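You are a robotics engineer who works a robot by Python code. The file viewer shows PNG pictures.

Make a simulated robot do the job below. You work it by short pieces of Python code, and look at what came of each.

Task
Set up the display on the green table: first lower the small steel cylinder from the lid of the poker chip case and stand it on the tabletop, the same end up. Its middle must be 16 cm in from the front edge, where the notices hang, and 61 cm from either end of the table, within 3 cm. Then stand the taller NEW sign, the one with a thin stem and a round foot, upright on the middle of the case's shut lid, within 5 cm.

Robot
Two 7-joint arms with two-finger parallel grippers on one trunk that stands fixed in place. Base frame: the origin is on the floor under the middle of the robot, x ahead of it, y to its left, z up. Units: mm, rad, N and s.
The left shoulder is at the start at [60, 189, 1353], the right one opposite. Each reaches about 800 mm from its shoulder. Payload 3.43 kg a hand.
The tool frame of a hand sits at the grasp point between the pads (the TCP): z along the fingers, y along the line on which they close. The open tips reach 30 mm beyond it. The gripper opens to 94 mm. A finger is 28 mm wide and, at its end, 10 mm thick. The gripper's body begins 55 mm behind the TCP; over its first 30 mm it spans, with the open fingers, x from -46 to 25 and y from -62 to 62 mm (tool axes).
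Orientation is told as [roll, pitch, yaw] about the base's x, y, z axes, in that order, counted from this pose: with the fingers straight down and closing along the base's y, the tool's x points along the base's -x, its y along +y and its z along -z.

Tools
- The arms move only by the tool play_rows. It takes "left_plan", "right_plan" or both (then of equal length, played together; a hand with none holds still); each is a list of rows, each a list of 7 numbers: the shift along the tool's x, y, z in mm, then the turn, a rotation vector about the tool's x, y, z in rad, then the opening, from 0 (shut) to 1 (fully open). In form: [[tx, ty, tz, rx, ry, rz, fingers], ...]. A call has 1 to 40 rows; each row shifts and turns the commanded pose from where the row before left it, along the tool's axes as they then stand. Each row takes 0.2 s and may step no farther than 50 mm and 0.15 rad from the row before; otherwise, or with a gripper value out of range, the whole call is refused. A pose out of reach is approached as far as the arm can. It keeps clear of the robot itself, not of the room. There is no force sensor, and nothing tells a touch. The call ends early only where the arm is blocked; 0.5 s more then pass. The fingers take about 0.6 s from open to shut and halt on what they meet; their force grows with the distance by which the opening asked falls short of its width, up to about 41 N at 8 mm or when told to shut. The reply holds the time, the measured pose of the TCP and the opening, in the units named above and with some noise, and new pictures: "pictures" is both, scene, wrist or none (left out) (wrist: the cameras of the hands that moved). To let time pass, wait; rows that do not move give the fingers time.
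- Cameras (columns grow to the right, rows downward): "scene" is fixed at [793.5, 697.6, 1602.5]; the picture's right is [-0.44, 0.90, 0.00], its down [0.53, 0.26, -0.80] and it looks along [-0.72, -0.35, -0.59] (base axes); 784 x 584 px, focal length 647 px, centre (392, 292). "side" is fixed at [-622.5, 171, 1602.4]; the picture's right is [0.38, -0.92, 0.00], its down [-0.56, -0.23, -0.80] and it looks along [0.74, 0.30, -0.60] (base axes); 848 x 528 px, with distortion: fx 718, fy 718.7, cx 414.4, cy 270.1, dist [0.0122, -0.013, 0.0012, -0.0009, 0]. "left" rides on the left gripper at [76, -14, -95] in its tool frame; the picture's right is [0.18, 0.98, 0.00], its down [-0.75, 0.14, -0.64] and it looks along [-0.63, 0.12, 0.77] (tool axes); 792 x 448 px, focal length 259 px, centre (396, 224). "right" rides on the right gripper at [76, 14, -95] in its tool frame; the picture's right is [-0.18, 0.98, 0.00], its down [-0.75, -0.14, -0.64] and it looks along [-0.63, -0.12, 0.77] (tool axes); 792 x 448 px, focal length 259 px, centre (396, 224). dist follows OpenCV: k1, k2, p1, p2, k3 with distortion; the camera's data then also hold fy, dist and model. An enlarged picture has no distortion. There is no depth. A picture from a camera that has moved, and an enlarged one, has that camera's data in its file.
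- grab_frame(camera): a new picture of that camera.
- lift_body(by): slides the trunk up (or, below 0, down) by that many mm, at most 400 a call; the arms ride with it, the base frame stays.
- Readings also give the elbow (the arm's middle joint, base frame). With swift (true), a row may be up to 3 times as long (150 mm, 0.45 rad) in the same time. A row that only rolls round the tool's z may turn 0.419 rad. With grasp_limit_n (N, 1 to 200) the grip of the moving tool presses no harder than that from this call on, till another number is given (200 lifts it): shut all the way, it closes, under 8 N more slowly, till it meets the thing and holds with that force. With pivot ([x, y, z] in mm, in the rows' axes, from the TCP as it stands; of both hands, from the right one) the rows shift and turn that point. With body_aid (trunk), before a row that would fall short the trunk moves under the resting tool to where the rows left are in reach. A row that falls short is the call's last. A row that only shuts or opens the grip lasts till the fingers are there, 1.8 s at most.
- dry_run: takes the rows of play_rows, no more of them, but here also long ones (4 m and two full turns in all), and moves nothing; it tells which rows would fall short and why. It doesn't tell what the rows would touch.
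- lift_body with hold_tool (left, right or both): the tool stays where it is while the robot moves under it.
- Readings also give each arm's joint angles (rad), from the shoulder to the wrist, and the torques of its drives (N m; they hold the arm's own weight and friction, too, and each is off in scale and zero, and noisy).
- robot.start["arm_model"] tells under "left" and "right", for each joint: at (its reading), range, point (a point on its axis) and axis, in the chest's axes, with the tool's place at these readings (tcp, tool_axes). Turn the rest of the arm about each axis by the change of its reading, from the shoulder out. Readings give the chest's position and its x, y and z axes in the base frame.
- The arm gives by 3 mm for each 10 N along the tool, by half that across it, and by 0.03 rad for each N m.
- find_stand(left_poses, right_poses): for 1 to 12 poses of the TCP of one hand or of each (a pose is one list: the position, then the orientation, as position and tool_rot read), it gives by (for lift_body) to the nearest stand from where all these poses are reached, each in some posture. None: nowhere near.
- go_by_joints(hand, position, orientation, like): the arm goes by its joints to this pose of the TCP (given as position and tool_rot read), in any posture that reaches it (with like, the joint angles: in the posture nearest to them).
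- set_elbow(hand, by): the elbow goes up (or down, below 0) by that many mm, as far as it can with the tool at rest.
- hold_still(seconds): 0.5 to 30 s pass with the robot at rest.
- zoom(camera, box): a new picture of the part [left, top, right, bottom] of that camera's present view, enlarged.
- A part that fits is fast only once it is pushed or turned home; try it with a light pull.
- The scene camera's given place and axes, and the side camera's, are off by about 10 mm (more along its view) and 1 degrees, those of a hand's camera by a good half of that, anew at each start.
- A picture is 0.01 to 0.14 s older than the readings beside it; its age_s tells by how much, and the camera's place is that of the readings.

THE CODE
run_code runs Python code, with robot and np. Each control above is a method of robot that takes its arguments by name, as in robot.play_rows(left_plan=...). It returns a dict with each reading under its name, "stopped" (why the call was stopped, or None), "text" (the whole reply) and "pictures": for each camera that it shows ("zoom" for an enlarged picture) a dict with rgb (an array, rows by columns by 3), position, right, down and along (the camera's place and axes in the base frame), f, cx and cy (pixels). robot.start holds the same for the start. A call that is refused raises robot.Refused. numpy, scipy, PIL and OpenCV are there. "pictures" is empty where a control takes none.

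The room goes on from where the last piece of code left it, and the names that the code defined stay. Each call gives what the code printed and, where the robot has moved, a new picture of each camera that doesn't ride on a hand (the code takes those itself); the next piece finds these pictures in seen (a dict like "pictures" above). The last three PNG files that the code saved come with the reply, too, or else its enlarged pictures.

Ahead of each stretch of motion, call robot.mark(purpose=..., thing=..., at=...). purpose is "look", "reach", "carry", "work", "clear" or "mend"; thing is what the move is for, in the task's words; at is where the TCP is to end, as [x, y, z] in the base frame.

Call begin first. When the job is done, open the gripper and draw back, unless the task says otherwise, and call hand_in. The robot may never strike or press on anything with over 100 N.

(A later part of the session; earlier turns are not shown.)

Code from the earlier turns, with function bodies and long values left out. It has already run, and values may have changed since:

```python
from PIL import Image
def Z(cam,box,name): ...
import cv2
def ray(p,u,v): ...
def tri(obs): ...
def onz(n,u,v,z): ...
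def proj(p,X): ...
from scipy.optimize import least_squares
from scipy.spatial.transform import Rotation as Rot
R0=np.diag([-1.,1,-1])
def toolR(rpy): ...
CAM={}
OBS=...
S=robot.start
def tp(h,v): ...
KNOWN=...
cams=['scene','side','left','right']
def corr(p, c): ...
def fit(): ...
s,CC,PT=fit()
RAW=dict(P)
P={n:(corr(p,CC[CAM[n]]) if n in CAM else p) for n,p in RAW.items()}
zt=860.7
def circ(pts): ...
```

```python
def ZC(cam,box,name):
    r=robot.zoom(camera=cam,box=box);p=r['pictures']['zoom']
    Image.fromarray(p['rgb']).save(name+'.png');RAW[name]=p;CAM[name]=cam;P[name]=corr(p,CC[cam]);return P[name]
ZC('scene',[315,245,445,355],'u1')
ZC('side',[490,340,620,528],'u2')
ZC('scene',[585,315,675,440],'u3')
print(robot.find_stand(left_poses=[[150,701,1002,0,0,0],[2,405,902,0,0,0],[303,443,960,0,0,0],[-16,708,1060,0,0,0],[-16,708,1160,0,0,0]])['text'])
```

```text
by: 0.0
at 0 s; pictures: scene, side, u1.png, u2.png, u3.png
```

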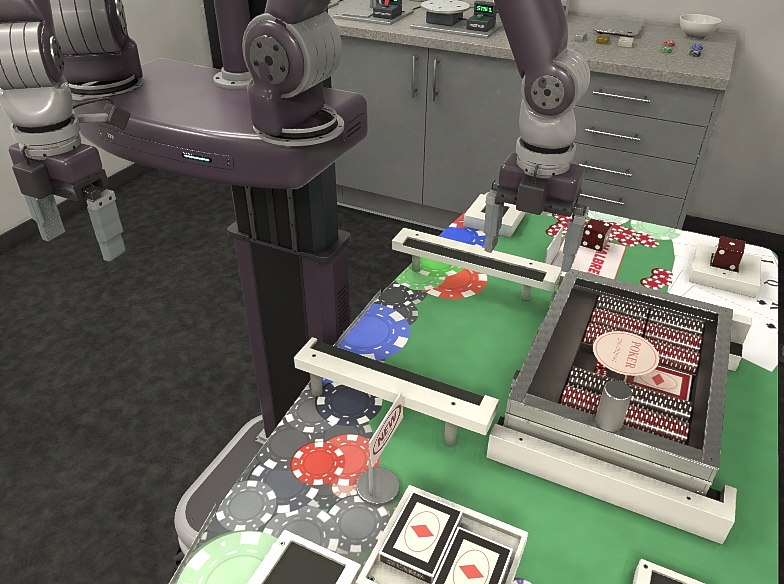

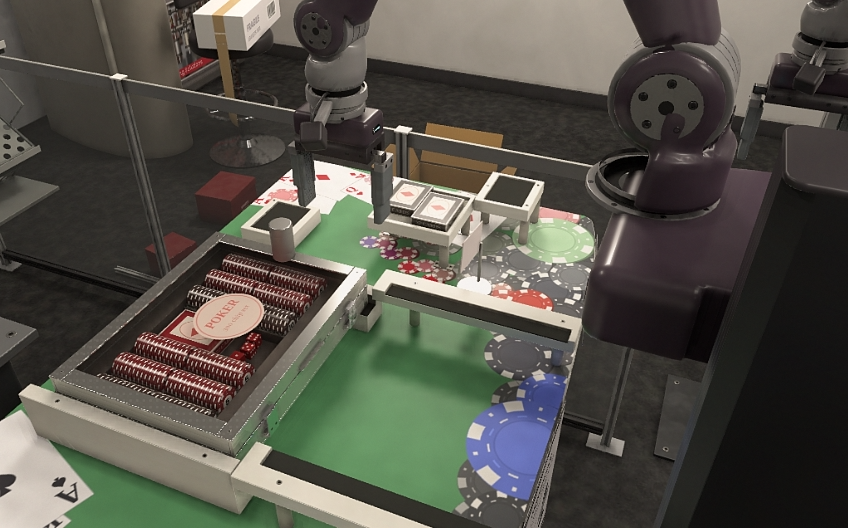

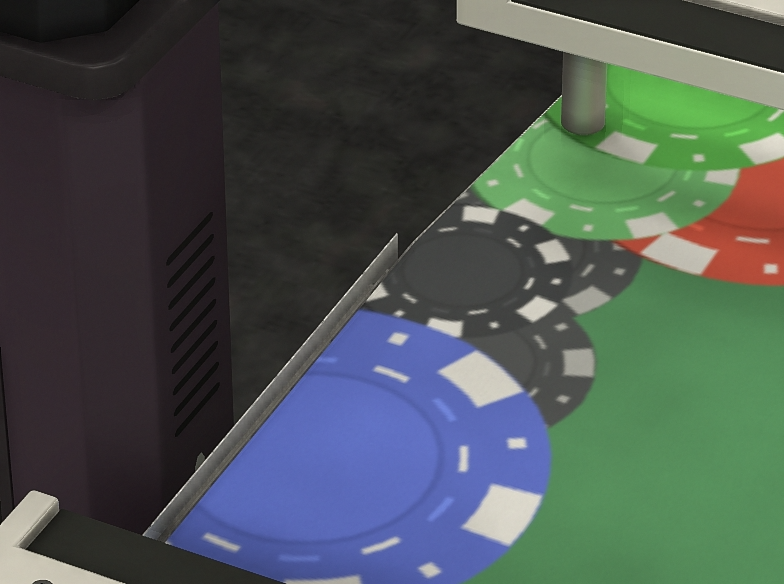

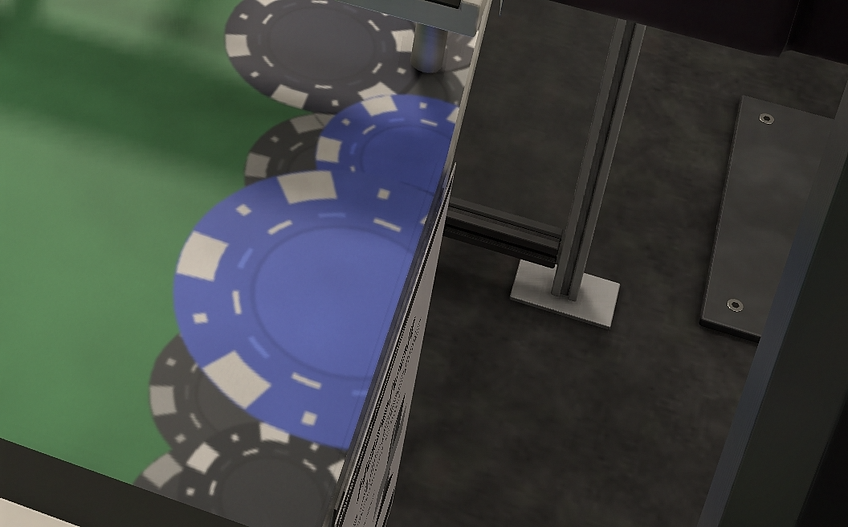

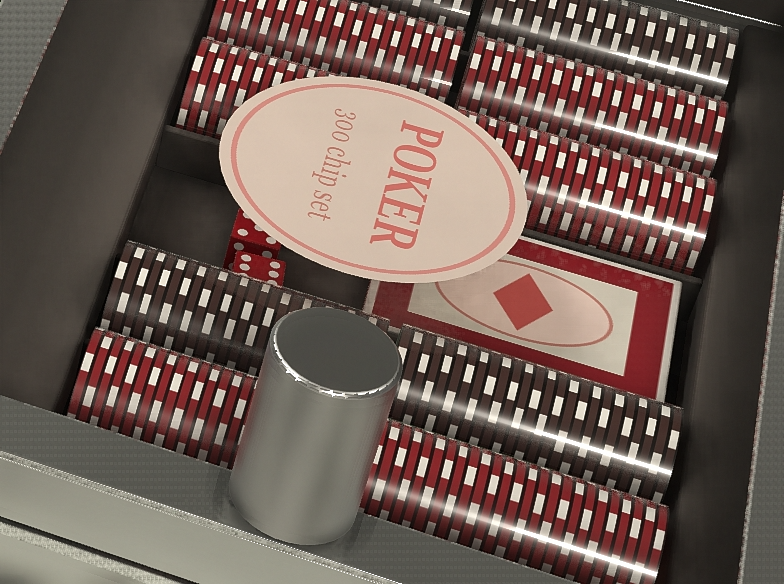

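```python
for n,u,v in [('u1',560,97),('u1',470,188),('u1',400,262),('u1',360,310),('u1',260,430),('u1',168,540),('u2',460,105),('u2',440,185),('u2',400,300),('u2',348,445)]: print(n,onz(n,u,v,zt))
# label outline: find the height at which both views agree
def outline(n,box,thr):
    im=P[n]['rgb'].astype(int)
    m=((im[...,0]>thr[0])&(im[...,1]>thr[1])&(im[...,0]-im[...,2]>18)).astype(np.uint8)
    m=cv2.morphologyEx(m,cv2.MORPH_CLOSE,np.ones((3,3),np.uint8))
    cs,_=cv2.findContours(m,cv2.RETR_EXTERNAL,cv2.CHAIN_APPROX_NONE)
    return max(cs,key=cv2.contourArea)[:,0]
for z in (956,958,960,962):
    a=np.array([onz('u3',u,v,z) for u,v in [(219,152),(245,97),(320,76),(420,88),(495,135),(527,210),(500,260),(425,283),(340,270),(255,222)]])
    b=np.array([onz('z4',u,v,z) for u,v in [(155,470),(180,420),(240,388),(300,382),(355,398),(375,432),(355,480),(290,518),(225,526),(175,508)]])
    print(z,cv2.fitEllipse(a[:,:2].astype(np.float32)),cv2.fitEllipse(b[:,:2].astype(np.float32)))

from scipy.interpolate import PchipInterpolator
def plan(p0,rpy0,pts,g0,g1,rpy1=None,vmax=38,acc=13,vend=None,blend=30,gspan=(0,1)):
    """rows along a rounded polyline with eased speed"""
    W=[np.array(p0,float)]+[np.array(p,float) for p in pts]
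    path=[W[0]]
    for i in range(1,len(W)-1):
        a,b,c=W[i-1],W[i],W[i+1]
        bl=blend[i-1] if hasattr(blend,'__len__') else blend
        r1=min(bl,np.linalg.norm(b-a)*(.5 if i>1 else .9));r2=min(bl,np.linalg.norm(c-b)*(.5 if i<len(W)-2 else .9))
        s=b+(a-b)/np.linalg.norm(a-b)*r1;e=b+(c-b)/np.linalg.norm(c-b)*r2
        for t in np.linspace(0,1,20): path.append((1-t)**2*s+2*t*(1-t)*b+t*t*e)
    path.append(W[-1]);path=np.array(path)
    d=np.r_[0,np.cumsum(np.linalg.norm(np.diff(path,axis=0),axis=1)+1e-9)];L=d[-1]
    dec=vend or acc
    for n in range(1,41):
        v=np.array([min(vmax,acc*(i+.7),dec*(n-i-.3)) for i in range(n)])
        if v.sum()>=L: break
    s=np.cumsum(v)/v.sum()*L
    X=np.c_[[np.interp(s,d,path[:,k]) for k in range(3)]].T
    Ra=toolR(rpy0);Rb=toolR(rpy0 if rpy1 is None else rpy1);w=Rot.from_matrix(Ra.T@Rb).as_rotvec()
    rows=[];p=W[0];R=Ra
    for x,si in zip(X,s):
        f=si/L;Rn=Ra@Rot.from_rotvec(w*min(1,f/0.8)).as_matrix()
        g=g0+(g1-g0)*np.clip((f-gspan[0])/(gspan[1]-gspan[0]),0,1)
        rows.append([float(a) for a in [*(R.T@(x-p)),*Rot.from_matrix(R.T@Rn).as_rotvec(),g]]);p=x;R=Rn
    return rows
p0=S['left_position'];r0=S['left_tool_rot']
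def leg(a,b): 
    d=R0.T@(np.array(b,float)-np.array(a,float));return [*map(float,d),0,0,0,1]
way=[p0,[150,701,1075],[150,701,1002],[150,701,1045],[2,560,1045],[2,404,1000],[2,404,902],[2,404,1040],[303,443,1060],[303,443,960],[303,443,1110],[-16,708,1110],[-16,708,1060],[-16,708,1170]]
print(robot.dry_run(left_plan=[leg(a,b) for a,b in zip(way,way[1:])])['text'])
```

```text
u1 [-215.7  255.1  860.7]
u1 [-145.1  249.9  860.7]
u1 [-92.  246.9 860.7]
u1 [-60.  246.9 860.7]
u1 [ 15.  246.7 860.7]
u1 [ 78.1 246.4 860.7]
u2 [163.8 247.2 860.7]
u2 [105.1 243.9 860.7]
u2 [ 26.9 244.6 860.7]
u2 [-59.8 246.  860.7]
956 ((-8.67085075378418, 698.9248046875), (96.0700912475586, 101.90538787841797), 89.70726013183594) ((0.9259027242660522, 702.146484375), (96.442626953125, 101.62220001220703), 97.70313262939453)
958 ((-6.16425895690918, 698.90185546875), (95.77394104003906, 101.59119415283203), 89.70720672607422) ((-0.96342533826828, 700.514404296875), (96.14591217041016, 101.30953979492188), 97.70317077636719)
960 ((-3.6576590538024902, 698.87890625), (95.4777603149414, 101.27702331542969), 89.70730590820312) ((-2.8527419567108154, 698.8823852539062), (95.84916687011719, 100.99689483642578), 97.70337677001953)
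962 ((-1.1510591506958008, 698.85595703125), (95.18154907226562, 100.96286010742188), 89.707275390625) ((-4.74207878112793, 697.2503051757812), (95.55248260498047, 100.68421936035156), 97.70320129394531)
every row is in reach
at 0 s; pictures: scene, side
```

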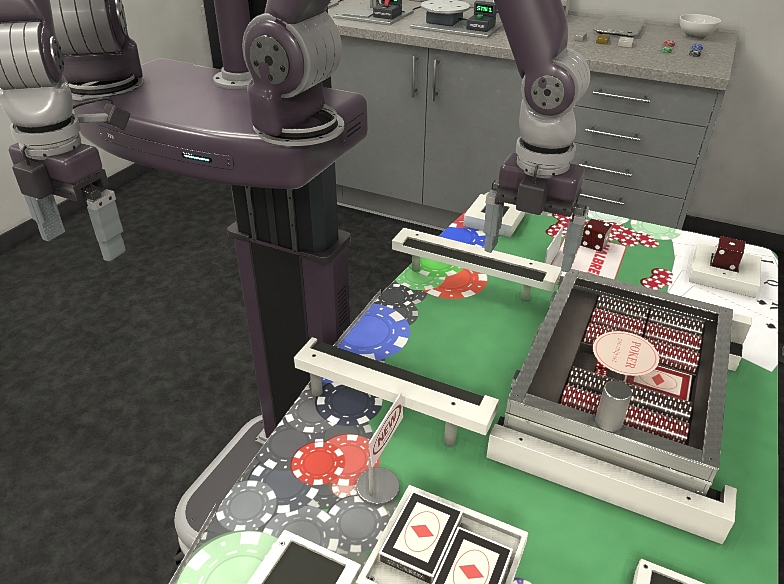

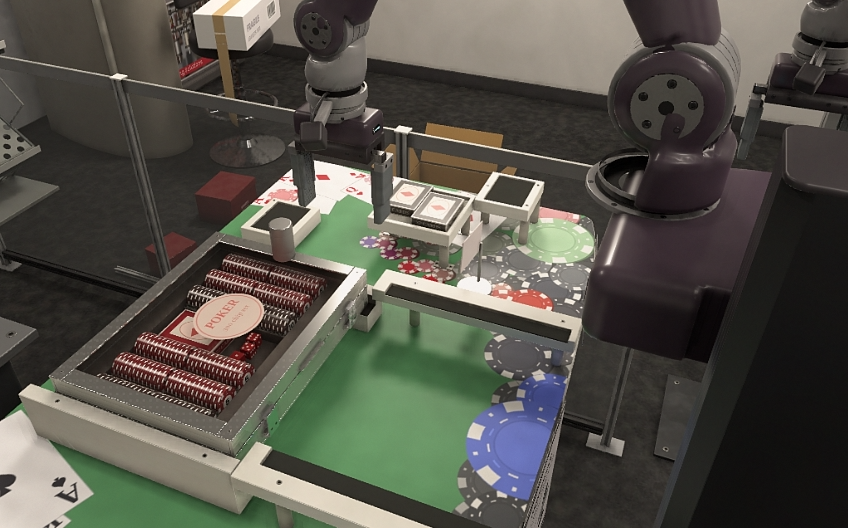

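```python
last=S
def go(rows,**k):
    global last
    last=robot.play_rows(left_plan=rows,**k)
    print(last['stopped'],last['clock'],last['left_position'],last['left_tool_rot'],last['left_gripper_width'],last['left_joint torques'],last['chest position'])
    return last
def keep(r,name,cam='left'):
    p=r['pictures'][cam];RAW[name]=p;CAM[name]=cam;P[name]=corr(p,CC[cam]);Image.fromarray(p['rgb']).save(name+'.png')
robot.mark(purpose='reach',thing='small steel cylinder',at=[150,701,1002])
rows=plan(S['left_position'],S['left_tool_rot'],[[150,701.3,1110],[150,701.3,1064]],1,0.72,rpy1=[0,0,0],blend=60)
print(len(rows))
r=go(rows,pictures='wrist');keep(r,'w1')
ZC('left',[280,60,540,260],'w1z')
for k in ['cyl','lidA','lidB']: print(k,proj(P['w1'],PT[k]),proj(P['w1z'],PT[k]))
```

```text
9
None 2.9 [151.3, 701.4, 1064.0] [0.004, -0.001, 0.0] 68.2 [0.13, -21.92, -9.17, -3.99, -0.03, 0.06, -0.05] [0.9, 2.4, 1353.5]
cyl [403.3 163.6] [381.  232.1]
lidA [234.3 103.3] [ 2.4 97. ]
lidB [545.9 163.5] [700.3 231.8]
at 3 s; pictures: scene, side, w1.png, w1z.png
```

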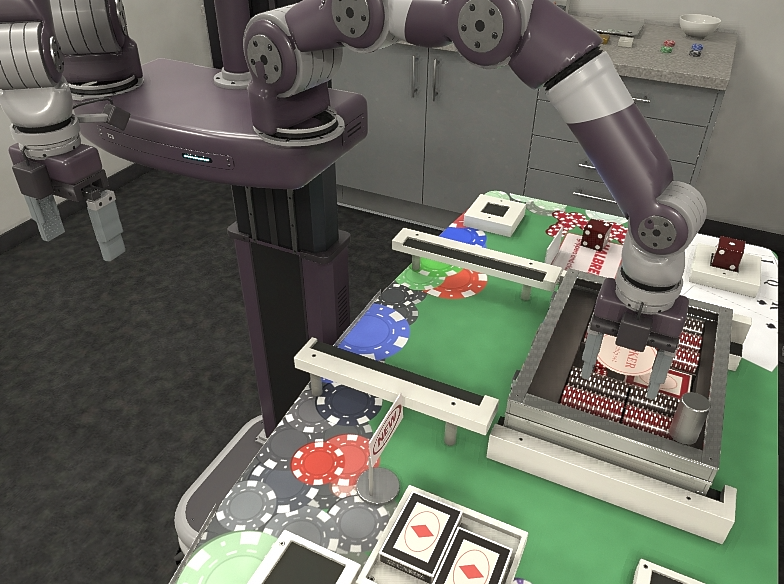

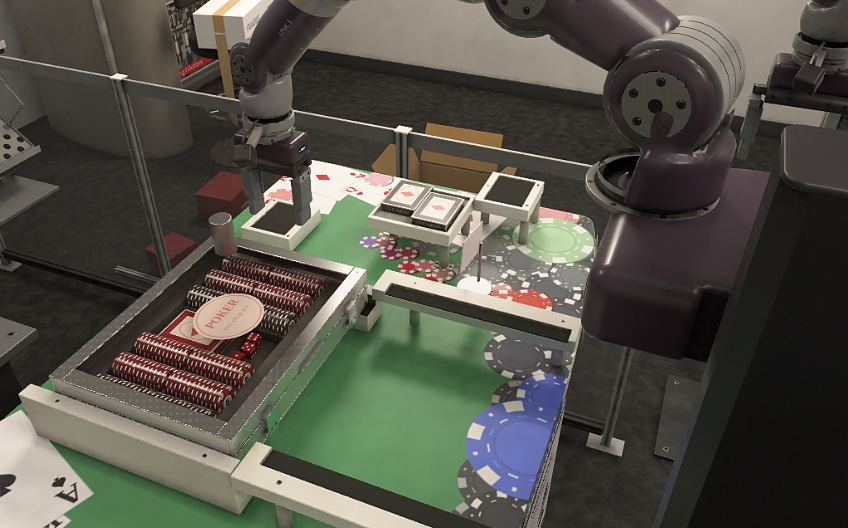

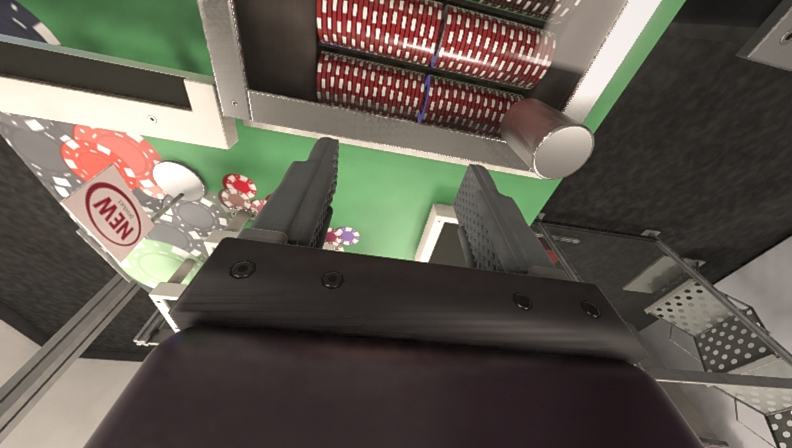

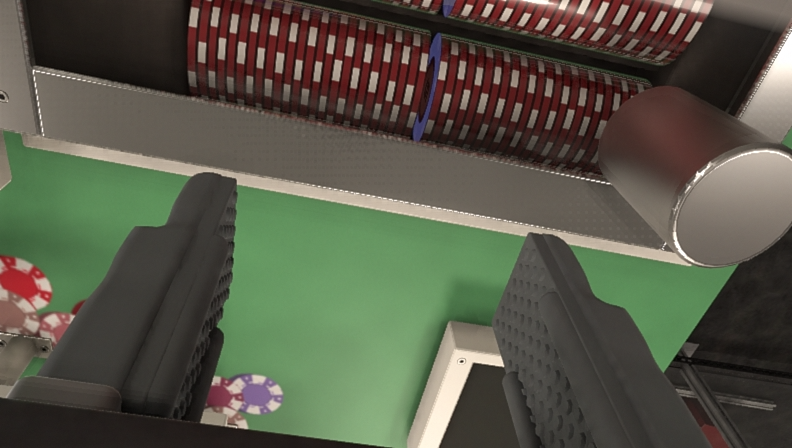

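```python
ZC('scene',[640,370,740,460],'v1')
ZC('side',[180,195,270,275],'v2')
ZC('left',[470,70,630,200],'v3')
print(last['text'])
```

```text
clock: 2.9
left_position: [151.3, 701.4, 1064.0]
left_tool_rot: [0.004, -0.001, 0.0]
left_gripper_width: 68.2
left_joint angles: [1.396, 1.07, 0.223, 1.068, 0.002, 0.775, -1.398]
left_joint torques: [0.13, -21.92, -9.17, -3.99, -0.03, 0.06, -0.05]
left_elbow: [112.4, 486.5, 1439.1]
right_position: [346.3, 43.8, 1193.4]
right_tool_rot: [-0.002, -0.001, -0.001]
right_gripper_width: 93.7
right_joint angles: [-0.677, 0.262, 0.518, 1.717, 0.0, 0.642, 0.677]
right_joint torques: [-0.16, -9.85, -8.99, -5.63, -0.06, 0.13, -0.2]
right_elbow: [198.4, -77.4, 1593.9]
left joints allow a turn about the tool's z of: [1.571, -4.363]
trunk travel left (down, up): [-925.0, 65.0]
chest position: [0.9, 2.4, 1353.5]
chest axes: [[1.0, 0.0, -0.0006], [0.0, 1.0, -0.0023], [0.0006, 0.0023, 1.0]]
at 3 s; pictures: v1.png, v2.png, v3.png
```

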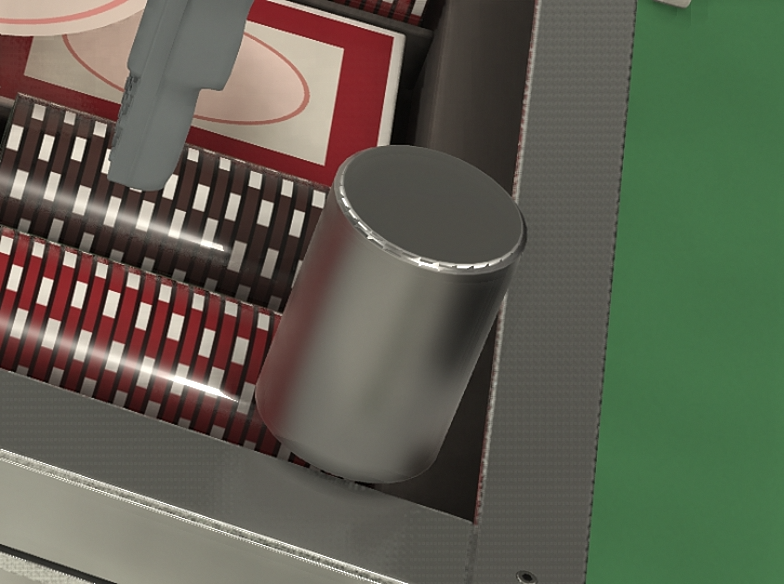

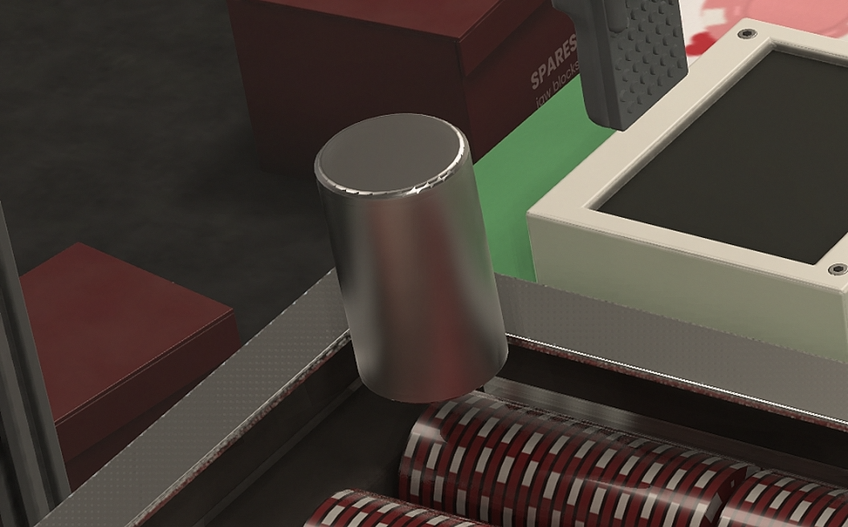

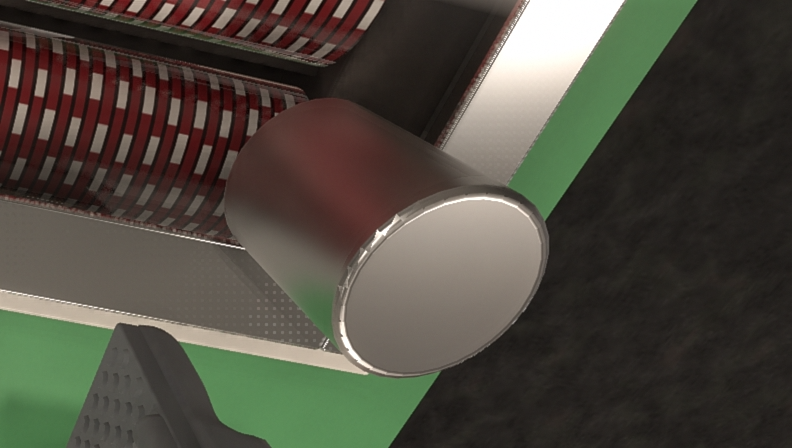

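```python
X,e=tri([('v1',430,207),('v2',392,153),('v3',441,284)]);print(X,e)
print('w1',onz('w1',563,153,X[2]),onz('v3',441,284,X[2]))
print('bottom',circ([onz('v1',u,v,960.7) for u,v in [(256,398),(275,440),(320,472),(380,484),(420,475),(440,448)]]),circ([onz('v2',u,v,960.7) for u,v in [(360,378),(385,397),(420,403),(470,392),(500,372),(508,350)]]))
print('lidA in w1',onz('w1',234,103,961),'rail',onz('w1',152,119,940))
print('tips',proj(P['v1'],np.array(last['left_position'])+toolR(last['left_tool_rot'])@[-13,39,30]),proj(P['v2'],np.array(last['left_position'])+toolR(last['left_tool_rot'])@[13,39,30]))
c=X
way=[last['left_position'],[c[0],c[1],1064],[c[0],c[1],1002],[c[0],c[1],1040],[20,540,1040]]
print(robot.dry_run(left_plan=[leg(a,b) for a,b in zip(way,way[1:])])['text'])
```

```text
[ 126.9  792.5 1019.2] [0.5, 1.0, 1.1]
w1 [ 126.2  791.9 1019.2] [ 125.9  791.8 1019.2]
bottom (array([128.7, 792.8]), np.float64(17.39910155103216)) (array([129.3, 793.1]), np.float64(17.415599612942557))
lidA in w1 [155.4 578.8 961. ] rail [189.3 498.9 940. ]
tips [140.5 190.8] [603.8 124.7]
left hand would fall short: row 1, 2, 3 (row 1: joint 6 at its end (1 is at the shoulder); short by 48.0 mm and 0.0 rad; another posture of the arm reaches the last pose; with body_aid the robot looks for a place from which the rows are in reach)
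at 3 s; pictures: scene, side
```

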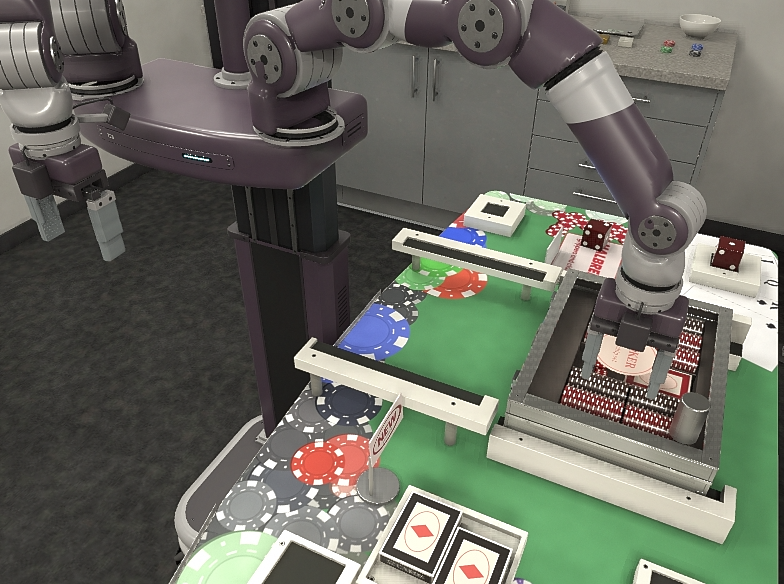

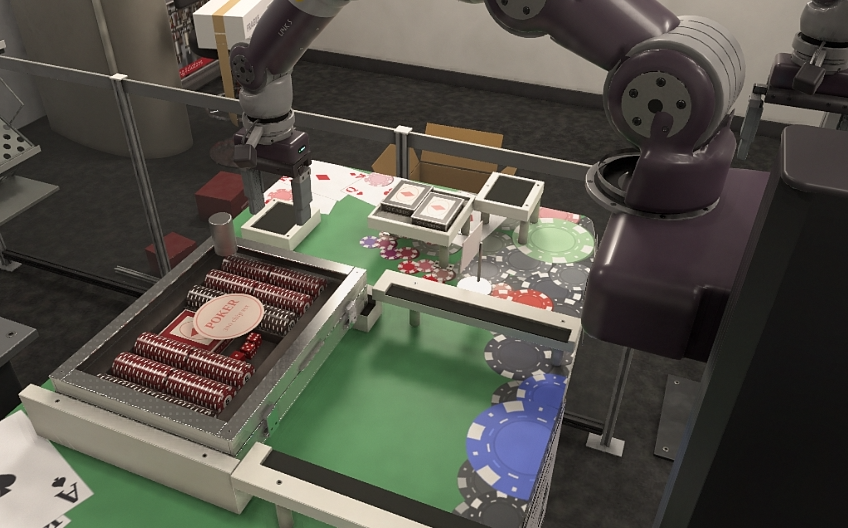

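```python
def legs(poses):
    out=[]
    for (pa,ra),(pb,rb) in zip(poses,poses[1:]):
        Ra,Rb=toolR(ra),toolR(rb)
        out.append([*map(float,Ra.T@(np.array(pb,float)-np.array(pa,float))),*map(float,Rot.from_matrix(Ra.T@Rb).as_rotvec()),0.72])
    return out
G=np.array([127.5,792.5,1002])
for th in (18,22,26):
  for ps in (55,75):
    for pe in (0,30):
        o=[0,-np.radians(th),np.radians(ps)];oe=[0,-np.radians(th),np.radians(pe)]
        tz=toolR(o)[:,2]
        poses=[(last['left_position'],last['left_tool_rot']),(G-70*tz,o),(G,o),(G+[0,-10,45],o),([10,480,1045],oe),([2,405,980],oe),([2,405,902],oe),([-10,405,1000],oe),([303,443,1050],[0,0,0]),([303,443,960],[0,0,0]),([303,443,1110],[0,0,0]),([-16,708,1110],[0,0,0]),([-16,708,1060],[0,0,0]),([-16,708,1140],[0,0,0])]
        print(th,ps,pe,robot.dry_run(left_plan=legs(poses))['text'])
```

```text
18 55 0 every row is in reach
18 55 30 left hand would fall short: row 6, 8 (row 6: joint 3, 7 at its end (1 is at the shoulder); short by 50.0 mm and 0.017 rad; another posture of the arm reaches the last pose; with body_aid the robot looks for a place from which the rows are in reach)
18 75 0 every row is in reach
18 75 30 left hand would fall short: row 6, 8 (row 6: joint 3, 7 at its end (1 is at the shoulder); short by 50.0 mm and 0.017 rad; another posture of the arm reaches the last pose; with body_aid the robot looks for a place from which the rows are in reach)
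22 55 0 every row is in reach
22 55 30 left hand would fall short: row 6, 8 (row 6: joint 3, 7 at its end (1 is at the shoulder); short by 60.0 mm and 0.017 rad; another posture of the arm reaches the last pose; with body_aid the robot looks for a place from which the rows are in reach)
22 75 0 every row is in reach
22 75 30 left hand would fall short: row 6, 8 (row 6: joint 3, 7 at its end (1 is at the shoulder); short by 59.0 mm and 0.017 rad; another posture of the arm reaches the last pose; with body_aid the robot looks for a place from which the rows are in reach)
26 55 0 every row is in reach
26 55 30 left hand would fall short: row 6, 7, 8 (row 6: joint 1, 3, 7 at its end (1 is at the shoulder); short by 68.0 mm and 0.017 rad; another posture of the arm reaches the last pose; with body_aid the robot looks for a place from which the rows are in reach)
26 75 0 every row is in reach
26 75 30 left hand would fall short: row 6, 7, 8 (row 6: joint 1, 3, 7 at its end (1 is at the shoulder); short by 69.0 mm and 0.017 rad; another posture of the arm reaches the last pose; with body_aid the robot looks for a place from which the rows are in reach)
at 3 s; pictures: scene, side
```

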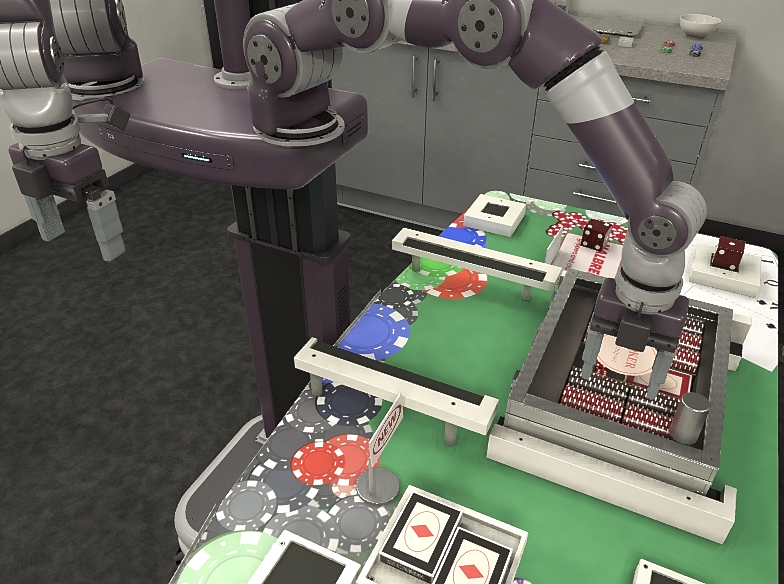

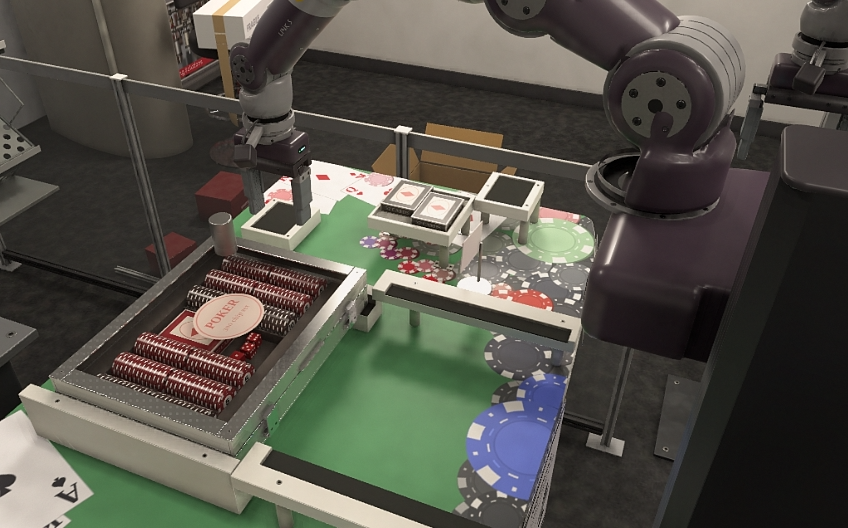

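```python
for th in (14,16,18,20):
  for ps,pe in ((84,105),(84,90),(60,-15),(60,0),(60,10)):
        o=[0,-np.radians(th),np.radians(ps)];oe=[0,-np.radians(th),np.radians(pe)]
        tz=toolR(o)[:,2]
        poses=[(last['left_position'],last['left_tool_rot']),(G-70*tz,o),(G,o),(G+[0,-10,45],o),([10,480,1045],oe),([2,405,980],oe),([2,405,902],oe),([2,405,1000],oe),([303,443,1050],[0,0,0]),([303,443,960],[0,0,0]),([303,443,1110],[0,0,0]),([-16,708,1110],[0,0,0]),([-16,708,1060],[0,0,0]),([-16,708,1140],[0,0,0])]
        print(th,ps,pe,robot.dry_run(left_plan=legs(poses))['text'][:150])
M=S['arm_model']['left']
def fk(q):
    R=np.eye(3);t=np.zeros(3);pts=[]
    for i in range(7):
        a=np.array(M['axis'][i]);a/=np.linalg.norm(a);p=np.array(M['point'][i])
        pts.append(R@p+t)
        Ri=Rot.from_rotvec(a*(q[i]-M['at'][i])).as_matrix()
        t=R@(p-Ri@p)+t;R=R@Ri
    c=np.array(S['chest position']);A=np.array(S['chest axes']).T
    return c+A@(R@np.array(M['tcp'])+t),A@R@np.array(M['tool_axes']).T,[c+A@p for p in pts]
print(fk(last['left_joint angles'])[:2])
rg=np.array(M['range'])
def ik(p,rpy,q0):
    Rt=toolR(rpy)
    def f(q):
        x,R,_=fk(q);return np.r_[x-p,300*Rot.from_matrix(R.T@Rt).as_rotvec(),2*(q-q0)]
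    s=least_squares(f,np.clip(q0,rg[:,0]+1e-3,rg[:,1]-1e-3),bounds=(rg[:,0],rg[:,1]));return s.x,np.linalg.norm(s.fun[:6])
for th,ps,pe in ((20,60,0),(20,84,100)):
    o=np.array([0,-np.radians(th),np.radians(ps)]);oe=np.array([0,-np.radians(th),np.radians(pe)]);tz=toolR(o)[:,2]
    poses=[(last['left_position'],last['left_tool_rot']),(G-70*tz,o),(G,o),(G+[0,-10,45],o),([10,480,1045],oe),([2,405,980],oe),([2,405,902],oe),([2,405,1000],oe),([303,443,1050],[0,0,0]),([303,443,960],[0,0,0])]
    q=np.array(last['left_joint angles'])
    for (pa,ra),(pb,rb) in zip(poses,poses[1:]):
        for t in np.linspace(0,1,8)[1:]:
            q,e=ik((1-t)*np.array(pa)+t*np.array(pb),(1-t)*np.array(ra)+t*np.array(rb),q)
        print(np.array(pb),' '.join('%.2f'%a for a in q),round(e,1),fk(q)[2][4],fk(q)[2][5])
```

```text
14 84 105 left hand would fall short: row 5, 6, 7, 8 (row 5: joint 3 at its end (1 is at the shoulder); short by 84.0 mm and 0.0 rad; another posture of the arm
14 84 90 left hand would fall short: row 5, 6, 7, 8 (row 5: joint 3 at its end (1 is at the shoulder); short by 82.0 mm and 0.0 rad; another posture of the arm
14 60 -15 every row is in reach
14 60 0 every row is in reach
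14 60 10 every row is in reach
16 84 105 left hand would fall short: row 5, 6, 7, 8 (row 5: joint 3 at its end (1 is at the shoulder); short by 97.0 mm and 0.0 rad; another posture of the arm
16 84 90 left hand would fall short: row 5, 6, 7, 8 (row 5: joint 3 at its end (1 is at the shoulder); short by 95.0 mm and 0.0 rad; another posture of the arm
16 60 -15 every row is in reach
16 60 0 every row is in reach
16 60 10 every row is in reach
18 84 105 left hand would fall short: row 4, 5, 6, 7, 8 (row 4: joint 3 at its end (1 is at the shoulder); short by 19.0 mm and 0.017 rad; another posture of th
18 84 90 left hand would fall short: row 5, 6, 7, 8 (row 5: joint 3, 7 at its end (1 is at the shoulder); short by 49.0 mm and 0.017 rad; another posture of th
18 60 -15 every row is in reach
18 60 0 every row is in reach
18 60 10 every row is in reach
20 84 105 left hand would fall short: row 5, 6, 7, 8 (row 5: joint 3, 5 at its end (1 is at the shoulder); short by 82.0 mm and 0.017 rad; another posture of th
20 84 90 left hand would fall short: row 5, 6, 7, 8 (row 5: joint 3, 7 at its end (1 is at the shoulder); short by 59.0 mm and 0.017 rad; another posture of th
20 60 -15 every row is in reach
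20 60 0 every row is in reach
20 60 10 every row is in reach
(array([ 150.8,  698.9, 1066.5]), array([[-1.,  0.,  0.],
       [ 0.,  1.,  0.],
       [-0.,  0., -1.]]))
[ 115.5  771.8 1067.8] 1.53 1.12 0.22 1.01 0.34 0.51 -0.76 0.0 [  75.6  580.1 1389.5] [  80.6  711.  1260.4]
[ 127.5  792.5 1002. ] 1.51 1.43 0.11 0.75 0.29 0.56 -0.69 0.0 [  84.4  593.4 1315.5] [  92.5  731.8 1194.7]
[ 127.5  782.5 1047. ] 1.51 1.23 0.17 0.92 0.31 0.53 -0.71 0.0 [  84.5  587.3 1364.9] [  92.5  721.8 1239.7]
[  10  480 1045] 1.96 0.33 1.09 1.46 0.72 0.50 -2.64 0.0 [ -42.6  437.9 1415.8] [ -60.   480.  1237.7]
[  2 405 980] 2.11 0.32 1.43 1.33 0.90 0.38 -3.00 0.0 [ -62.3  395.4 1356.2] [ -68.1  405.  1172.7]
[  2 405 902] 2.11 0.61 1.58 0.89 0.90 0.38 -3.00 0.0 [ -62.3  395.4 1278.2] [ -68.1  405.  1094.7]
[   2  405 1000] 2.11 0.18 1.51 1.33 0.79 0.43 -2.87 0.0 [ -56.   384.7 1375. ] [ -68.   405.  1192.7]
[ 303  443 1050] 0.81 0.78 0.26 1.91 0.00 0.19 -0.81 0.2 [ 279.5  418.5 1435.8] [ 302.9  443.  1255. ]
[303 443 960] 0.81 1.05 0.31 1.73 0.00 0.06 -0.81 0.0 [ 295.3  434.8 1348.6] [ 303.   442.9 1165. ]
[ 125.   768.7 1067.8] 1.46 1.08 0.24 1.07 -0.01 0.41 0.01 0.0 [ 103.7  573.7 1394.3] [ 117.7  699.  1260.4]
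[ 127.5  792.5 1002. ] 1.46 1.38 0.14 0.80 -0.00 0.47 0.01 0.0 [ 105.3  589.6 1320.6] [ 120.3  722.8 1194.6]
[ 127.5  782.5 1047. ] 1.46 1.20 0.20 0.96 -0.01 0.44 0.01 0.0 [ 105.4  582.7 1368.8] [ 120.3  712.8 1239.6]
[  10  480 1045] 1.74 -0.21 1.66 1.46 -0.00 -0.12 0.00 0.3 [  29.2  369.2 1416.6] [  22.   410.9 1237.6]
[  2 405 980] 1.88 0.11 1.66 1.54 -0.09 -0.52 -0.05 0.0 [   4.7  366.4 1353.8] [  14.3  336.  1172.6]
[  2 405 902] 1.88 0.56 1.66 1.19 -0.08 -0.61 -0.06 0.0 [  -0.1  381.3 1272.3] [  14.3  336.  1094.6]
[   2  405 1000] 1.88 0.09 1.56 1.68 -0.09 -0.53 -0.05 0.0 [   4.1  368.2 1373.4] [  14.3  336.  1192.6]
[ 303  443 1050] 0.81 0.90 0.05 2.03 -0.00 0.16 -0.80 0.2 [ 282.7  421.4 1436.5] [ 303.1  442.8 1255. ]
[303 443 960] 0.81 1.15 0.10 1.86 0.00 0.04 -0.81 0.0 [ 298.6  438.2 1348.8] [ 303.   442.9 1165. ]
at 3 s; pictures: scene, side
```

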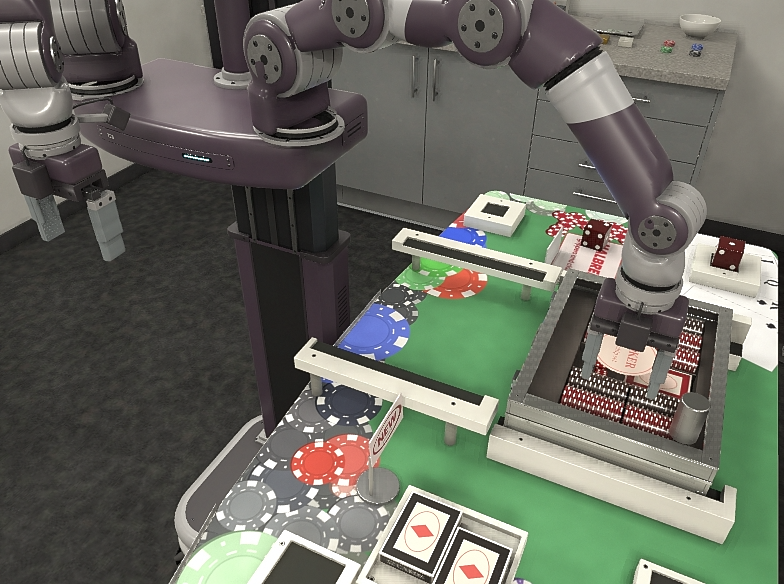

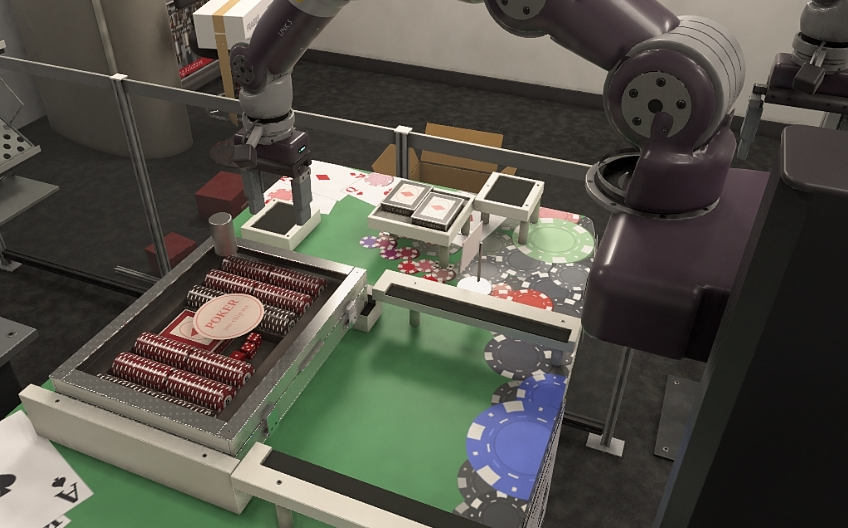

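```python
for th in (13,15):
  for ps,pe,tgt in ((65,0,[2,385]),(65,0,[-15,395]),(65,-10,[2,385]),(65,10,[2,385]),(65,-10,[-15,395]),(65,-20,[2,395])):
        o=[0,-np.radians(th),np.radians(ps)];oe=[0,-np.radians(th),np.radians(pe)]
        tz=toolR(o)[:,2]
        poses=[(last['left_position'],last['left_tool_rot']),(G-70*tz,o),(G+[0,5,-3],o),(G+[0,-10,45],o),([20,500,1040],oe),([*tgt,960],oe),([*tgt,898],oe),([*tgt,1000],oe),([303,443,1050],[0,0,0]),([303,443,960],[0,0,0])]
        print(th,ps,pe,tgt,robot.dry_run(left_plan=legs(poses))['text'][:150])
```

```text
13 65 0 [2, 385] left hand would fall short: row 6 (row 6: joint 3, 7 at its end (1 is at the shoulder); short by 11.0 mm and 0.017 rad; another posture of the arm rea
13 65 0 [-15, 395] every row is in reach
13 65 -10 [2, 385] every row is in reach
13 65 10 [2, 385] left hand would fall short: row 6, 8 (row 6: joint 3, 7 at its end (1 is at the shoulder); short by 42.0 mm and 0.017 rad; another posture of the arm 
13 65 -10 [-15, 395] every row is in reach
13 65 -20 [2, 395] every row is in reach
15 65 0 [2, 385] every row is in reach
15 65 0 [-15, 395] every row is in reach
15 65 -10 [2, 385] every row is in reach
15 65 10 [2, 385] left hand would fall short: row 6, 7 (row 6: joint 3, 7 at its end (1 is at the shoulder); short by 42.0 mm and 0.017 rad; another posture of the arm 
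15 65 -10 [-15, 395] every row is in reach
15 65 -20 [2, 395] every row is in reach
at 3 s; pictures: scene, side
```

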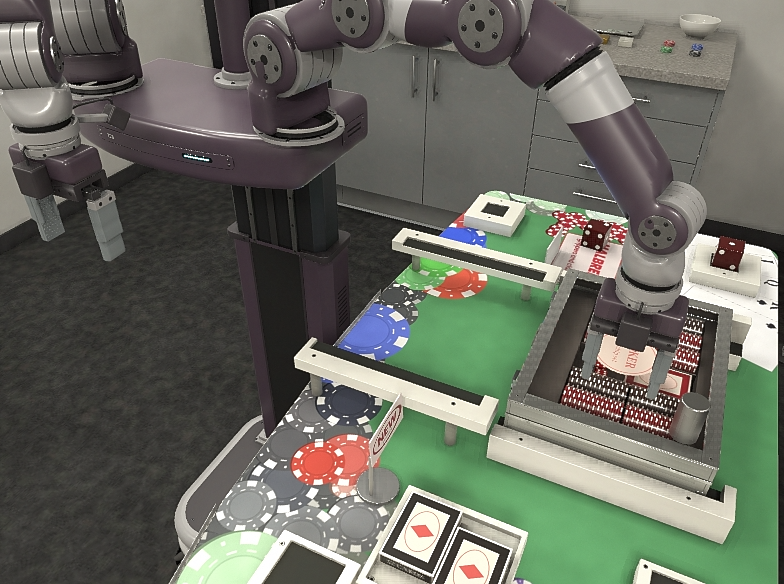

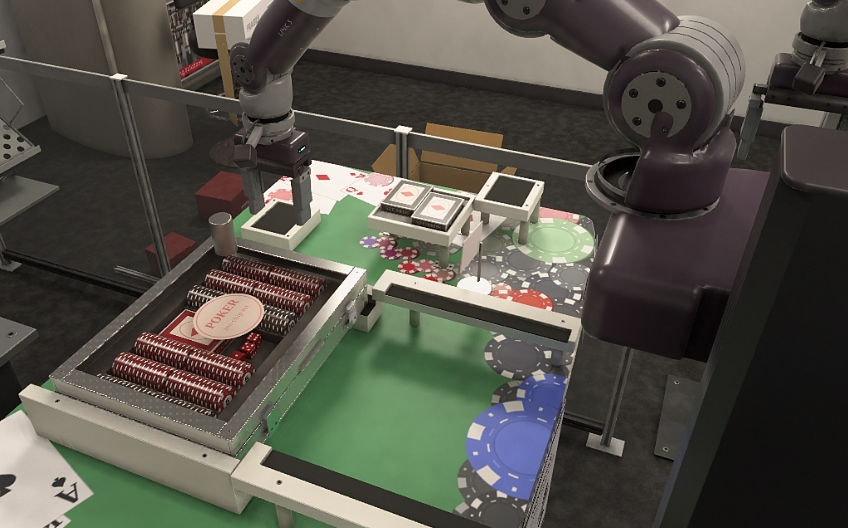

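```python
def plan2(pts,rpy1,g0,g1,vmax=38,acc=13,dec=None,blend=30,gspan=(0,1),rspan=(0,1),start=None):
    p0,rpy0=start if start else (last['left_position'],last['left_tool_rot'])
    W=[np.array(p0,float)]+[np.array(p,float) for p in pts]
    path=[W[0]]
    for i in range(1,len(W)-1):
        a,b,c=W[i-1],W[i],W[i+1]
        bl=blend[i-1] if hasattr(blend,'__len__') else blend
        r1=min(bl,np.linalg.norm(b-a)*(.5 if i>1 else .9));r2=min(bl,np.linalg.norm(c-b)*(.5 if i<len(W)-2 else .9))
        s=b+(a-b)/np.linalg.norm(a-b)*r1;e=b+(c-b)/np.linalg.norm(c-b)*r2
        for t in np.linspace(0,1,20): path.append((1-t)**2*s+2*t*(1-t)*b+t*t*e)
    path.append(W[-1]);path=np.array(path)
    d=np.r_[0,np.cumsum(np.linalg.norm(np.diff(path,axis=0),axis=1)+1e-9)];L=d[-1]
    dec=dec or acc;e0=np.array(rpy0,float);e1=np.array(rpy1,float)
    ang=np.linalg.norm(e1-e0)
    if ang>1e-6:
        k=min(1,0.14*L*(rspan[1]-rspan[0])/ang/vmax);vmax*=k
        if k<.5: acc=min(acc,vmax*.6);dec=min(dec,vmax*.6)
    for n in range(1,41):
        v=np.array([min(vmax,acc*(i+.7),dec*(n-i-.3)) for i in range(n)])
        if v.sum()>=L: break
    s=np.cumsum(v)/v.sum()*L
    X=np.array([np.interp(s,d,path[:,k]) for k in range(3)]).T
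    rows=[];p=W[0];R=toolR(e0)
    for x,si in zip(X,s):
        f=si/L;Rn=toolR(e0+(e1-e0)*np.clip((f-rspan[0])/(rspan[1]-rspan[0]),0,1))
        g=g0+(g1-g0)*np.clip((f-gspan[0])/(gspan[1]-gspan[0]),0,1)
        rows.append([float(a) for a in [*(R.T@(x-p)),*Rot.from_matrix(R.T@Rn).as_rotvec(),g]]);p=x;R=Rn
    plan2.X=X
    return rows
oG=[0,-np.radians(15),np.radians(62)];tz=toolR(oG)[:,2]
rows=plan2([G-68*tz],oG,.72,.72)
print(len(rows),robot.dry_run(left_plan=rows)['text'])
robot.mark(purpose='reach',thing='small steel cylinder',at=[127.5,792.5,1002])
r=go(rows,pictures='wrist');keep(r,'w2')
ZC('left',[280,60,540,260],'w2z')
print(proj(P['w2z'],X),last['left_joint angles'])
```

```text
10 every row is in reach
None 5.3 [118.6, 775.6, 1068.5] [-0.003, -0.259, 1.081] 68.2 [-0.67, -23.26, -9.78, -4.11, -0.01, -0.31, -0.04] [0.6, 2.6, 1353.5]
[377.1 234.3] [1.51, 1.178, 0.169, 0.918, 0.18, 0.648, -0.56]
at 5 s; pictures: scene, side, w2.png, w2z.png
```

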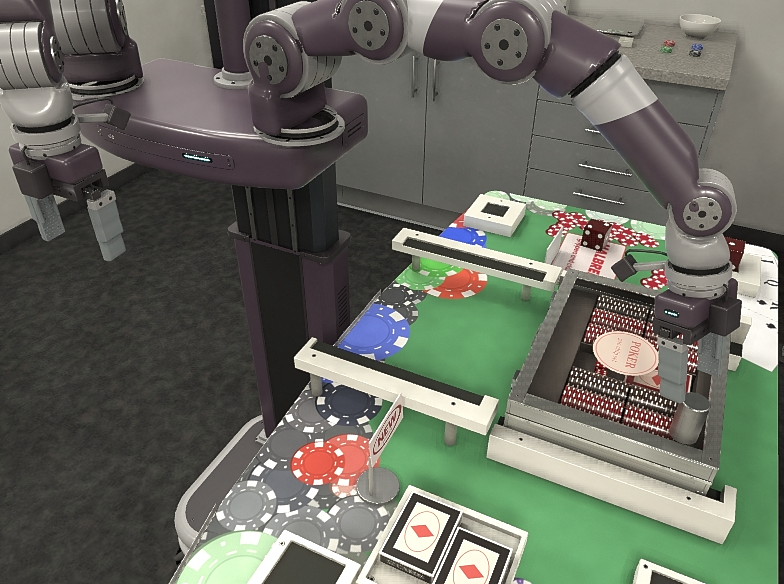

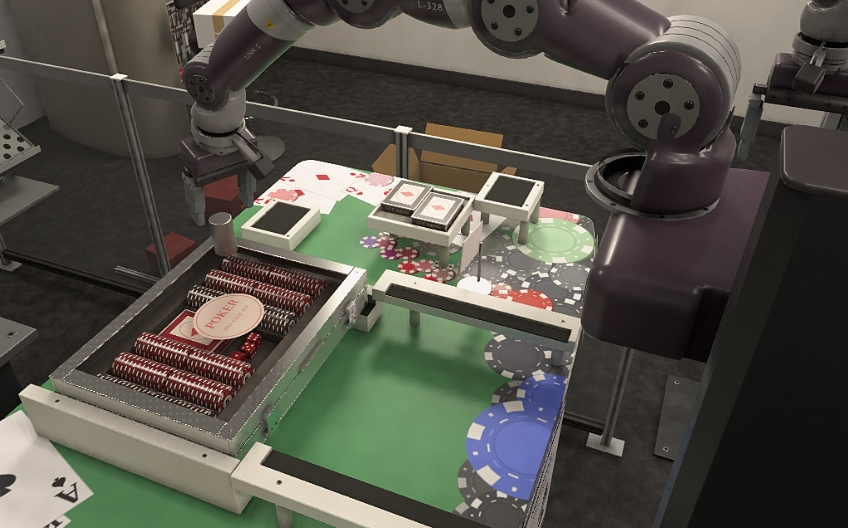

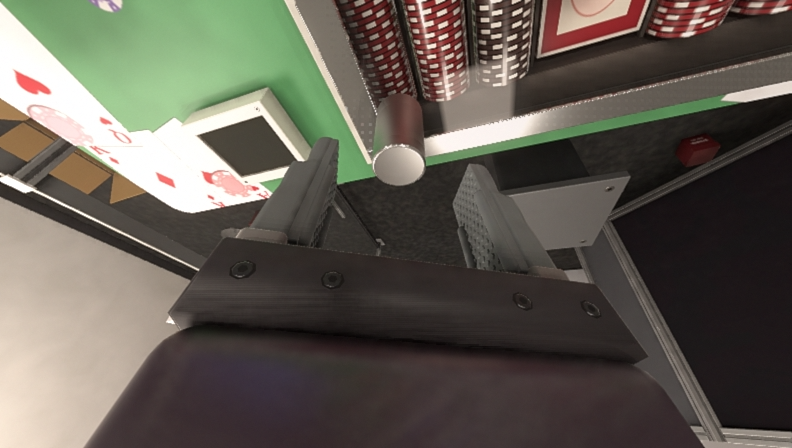

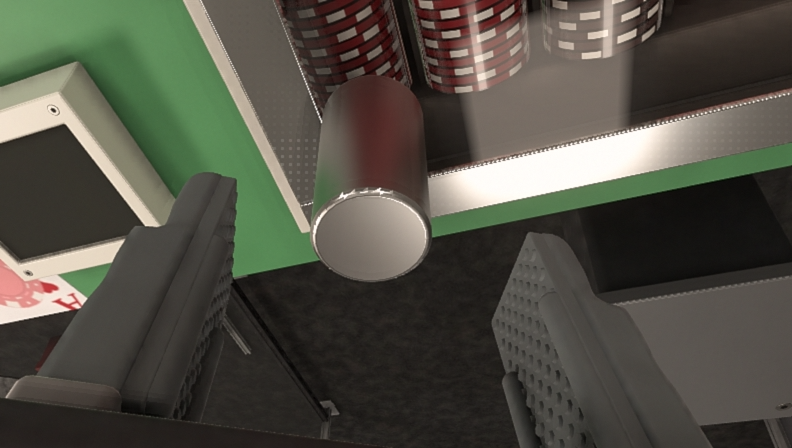

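```python
print(onz('w2z',371,235,1019.3))
G=np.array([128.2,792.3,1001.5])
rows=plan2([G],oG,.72,.72,vmax=25,acc=12,dec=8)
rows+= [[0,0,0,0,0,0,0.0]]
robot.mark(purpose='reach',thing='small steel cylinder',at=[float(a) for a in G])
r=go(rows,pictures='wrist');keep(r,'w3')
ZC('scene',[630,340,750,460],'g1');ZC('side',[170,170,280,280],'g2')
```

```text
[ 128.6  792.2 1019.3]
None 7.6 [127.0, 792.3, 1002.0] [-0.001, -0.262, 1.085] 36.8 [-0.14, -22.85, -9.89, -4.64, 0.09, -0.25, -0.08] [0.8, 2.3, 1353.5]
at 8 s; pictures: scene, side, w3.png, g1.png, g2.png
```

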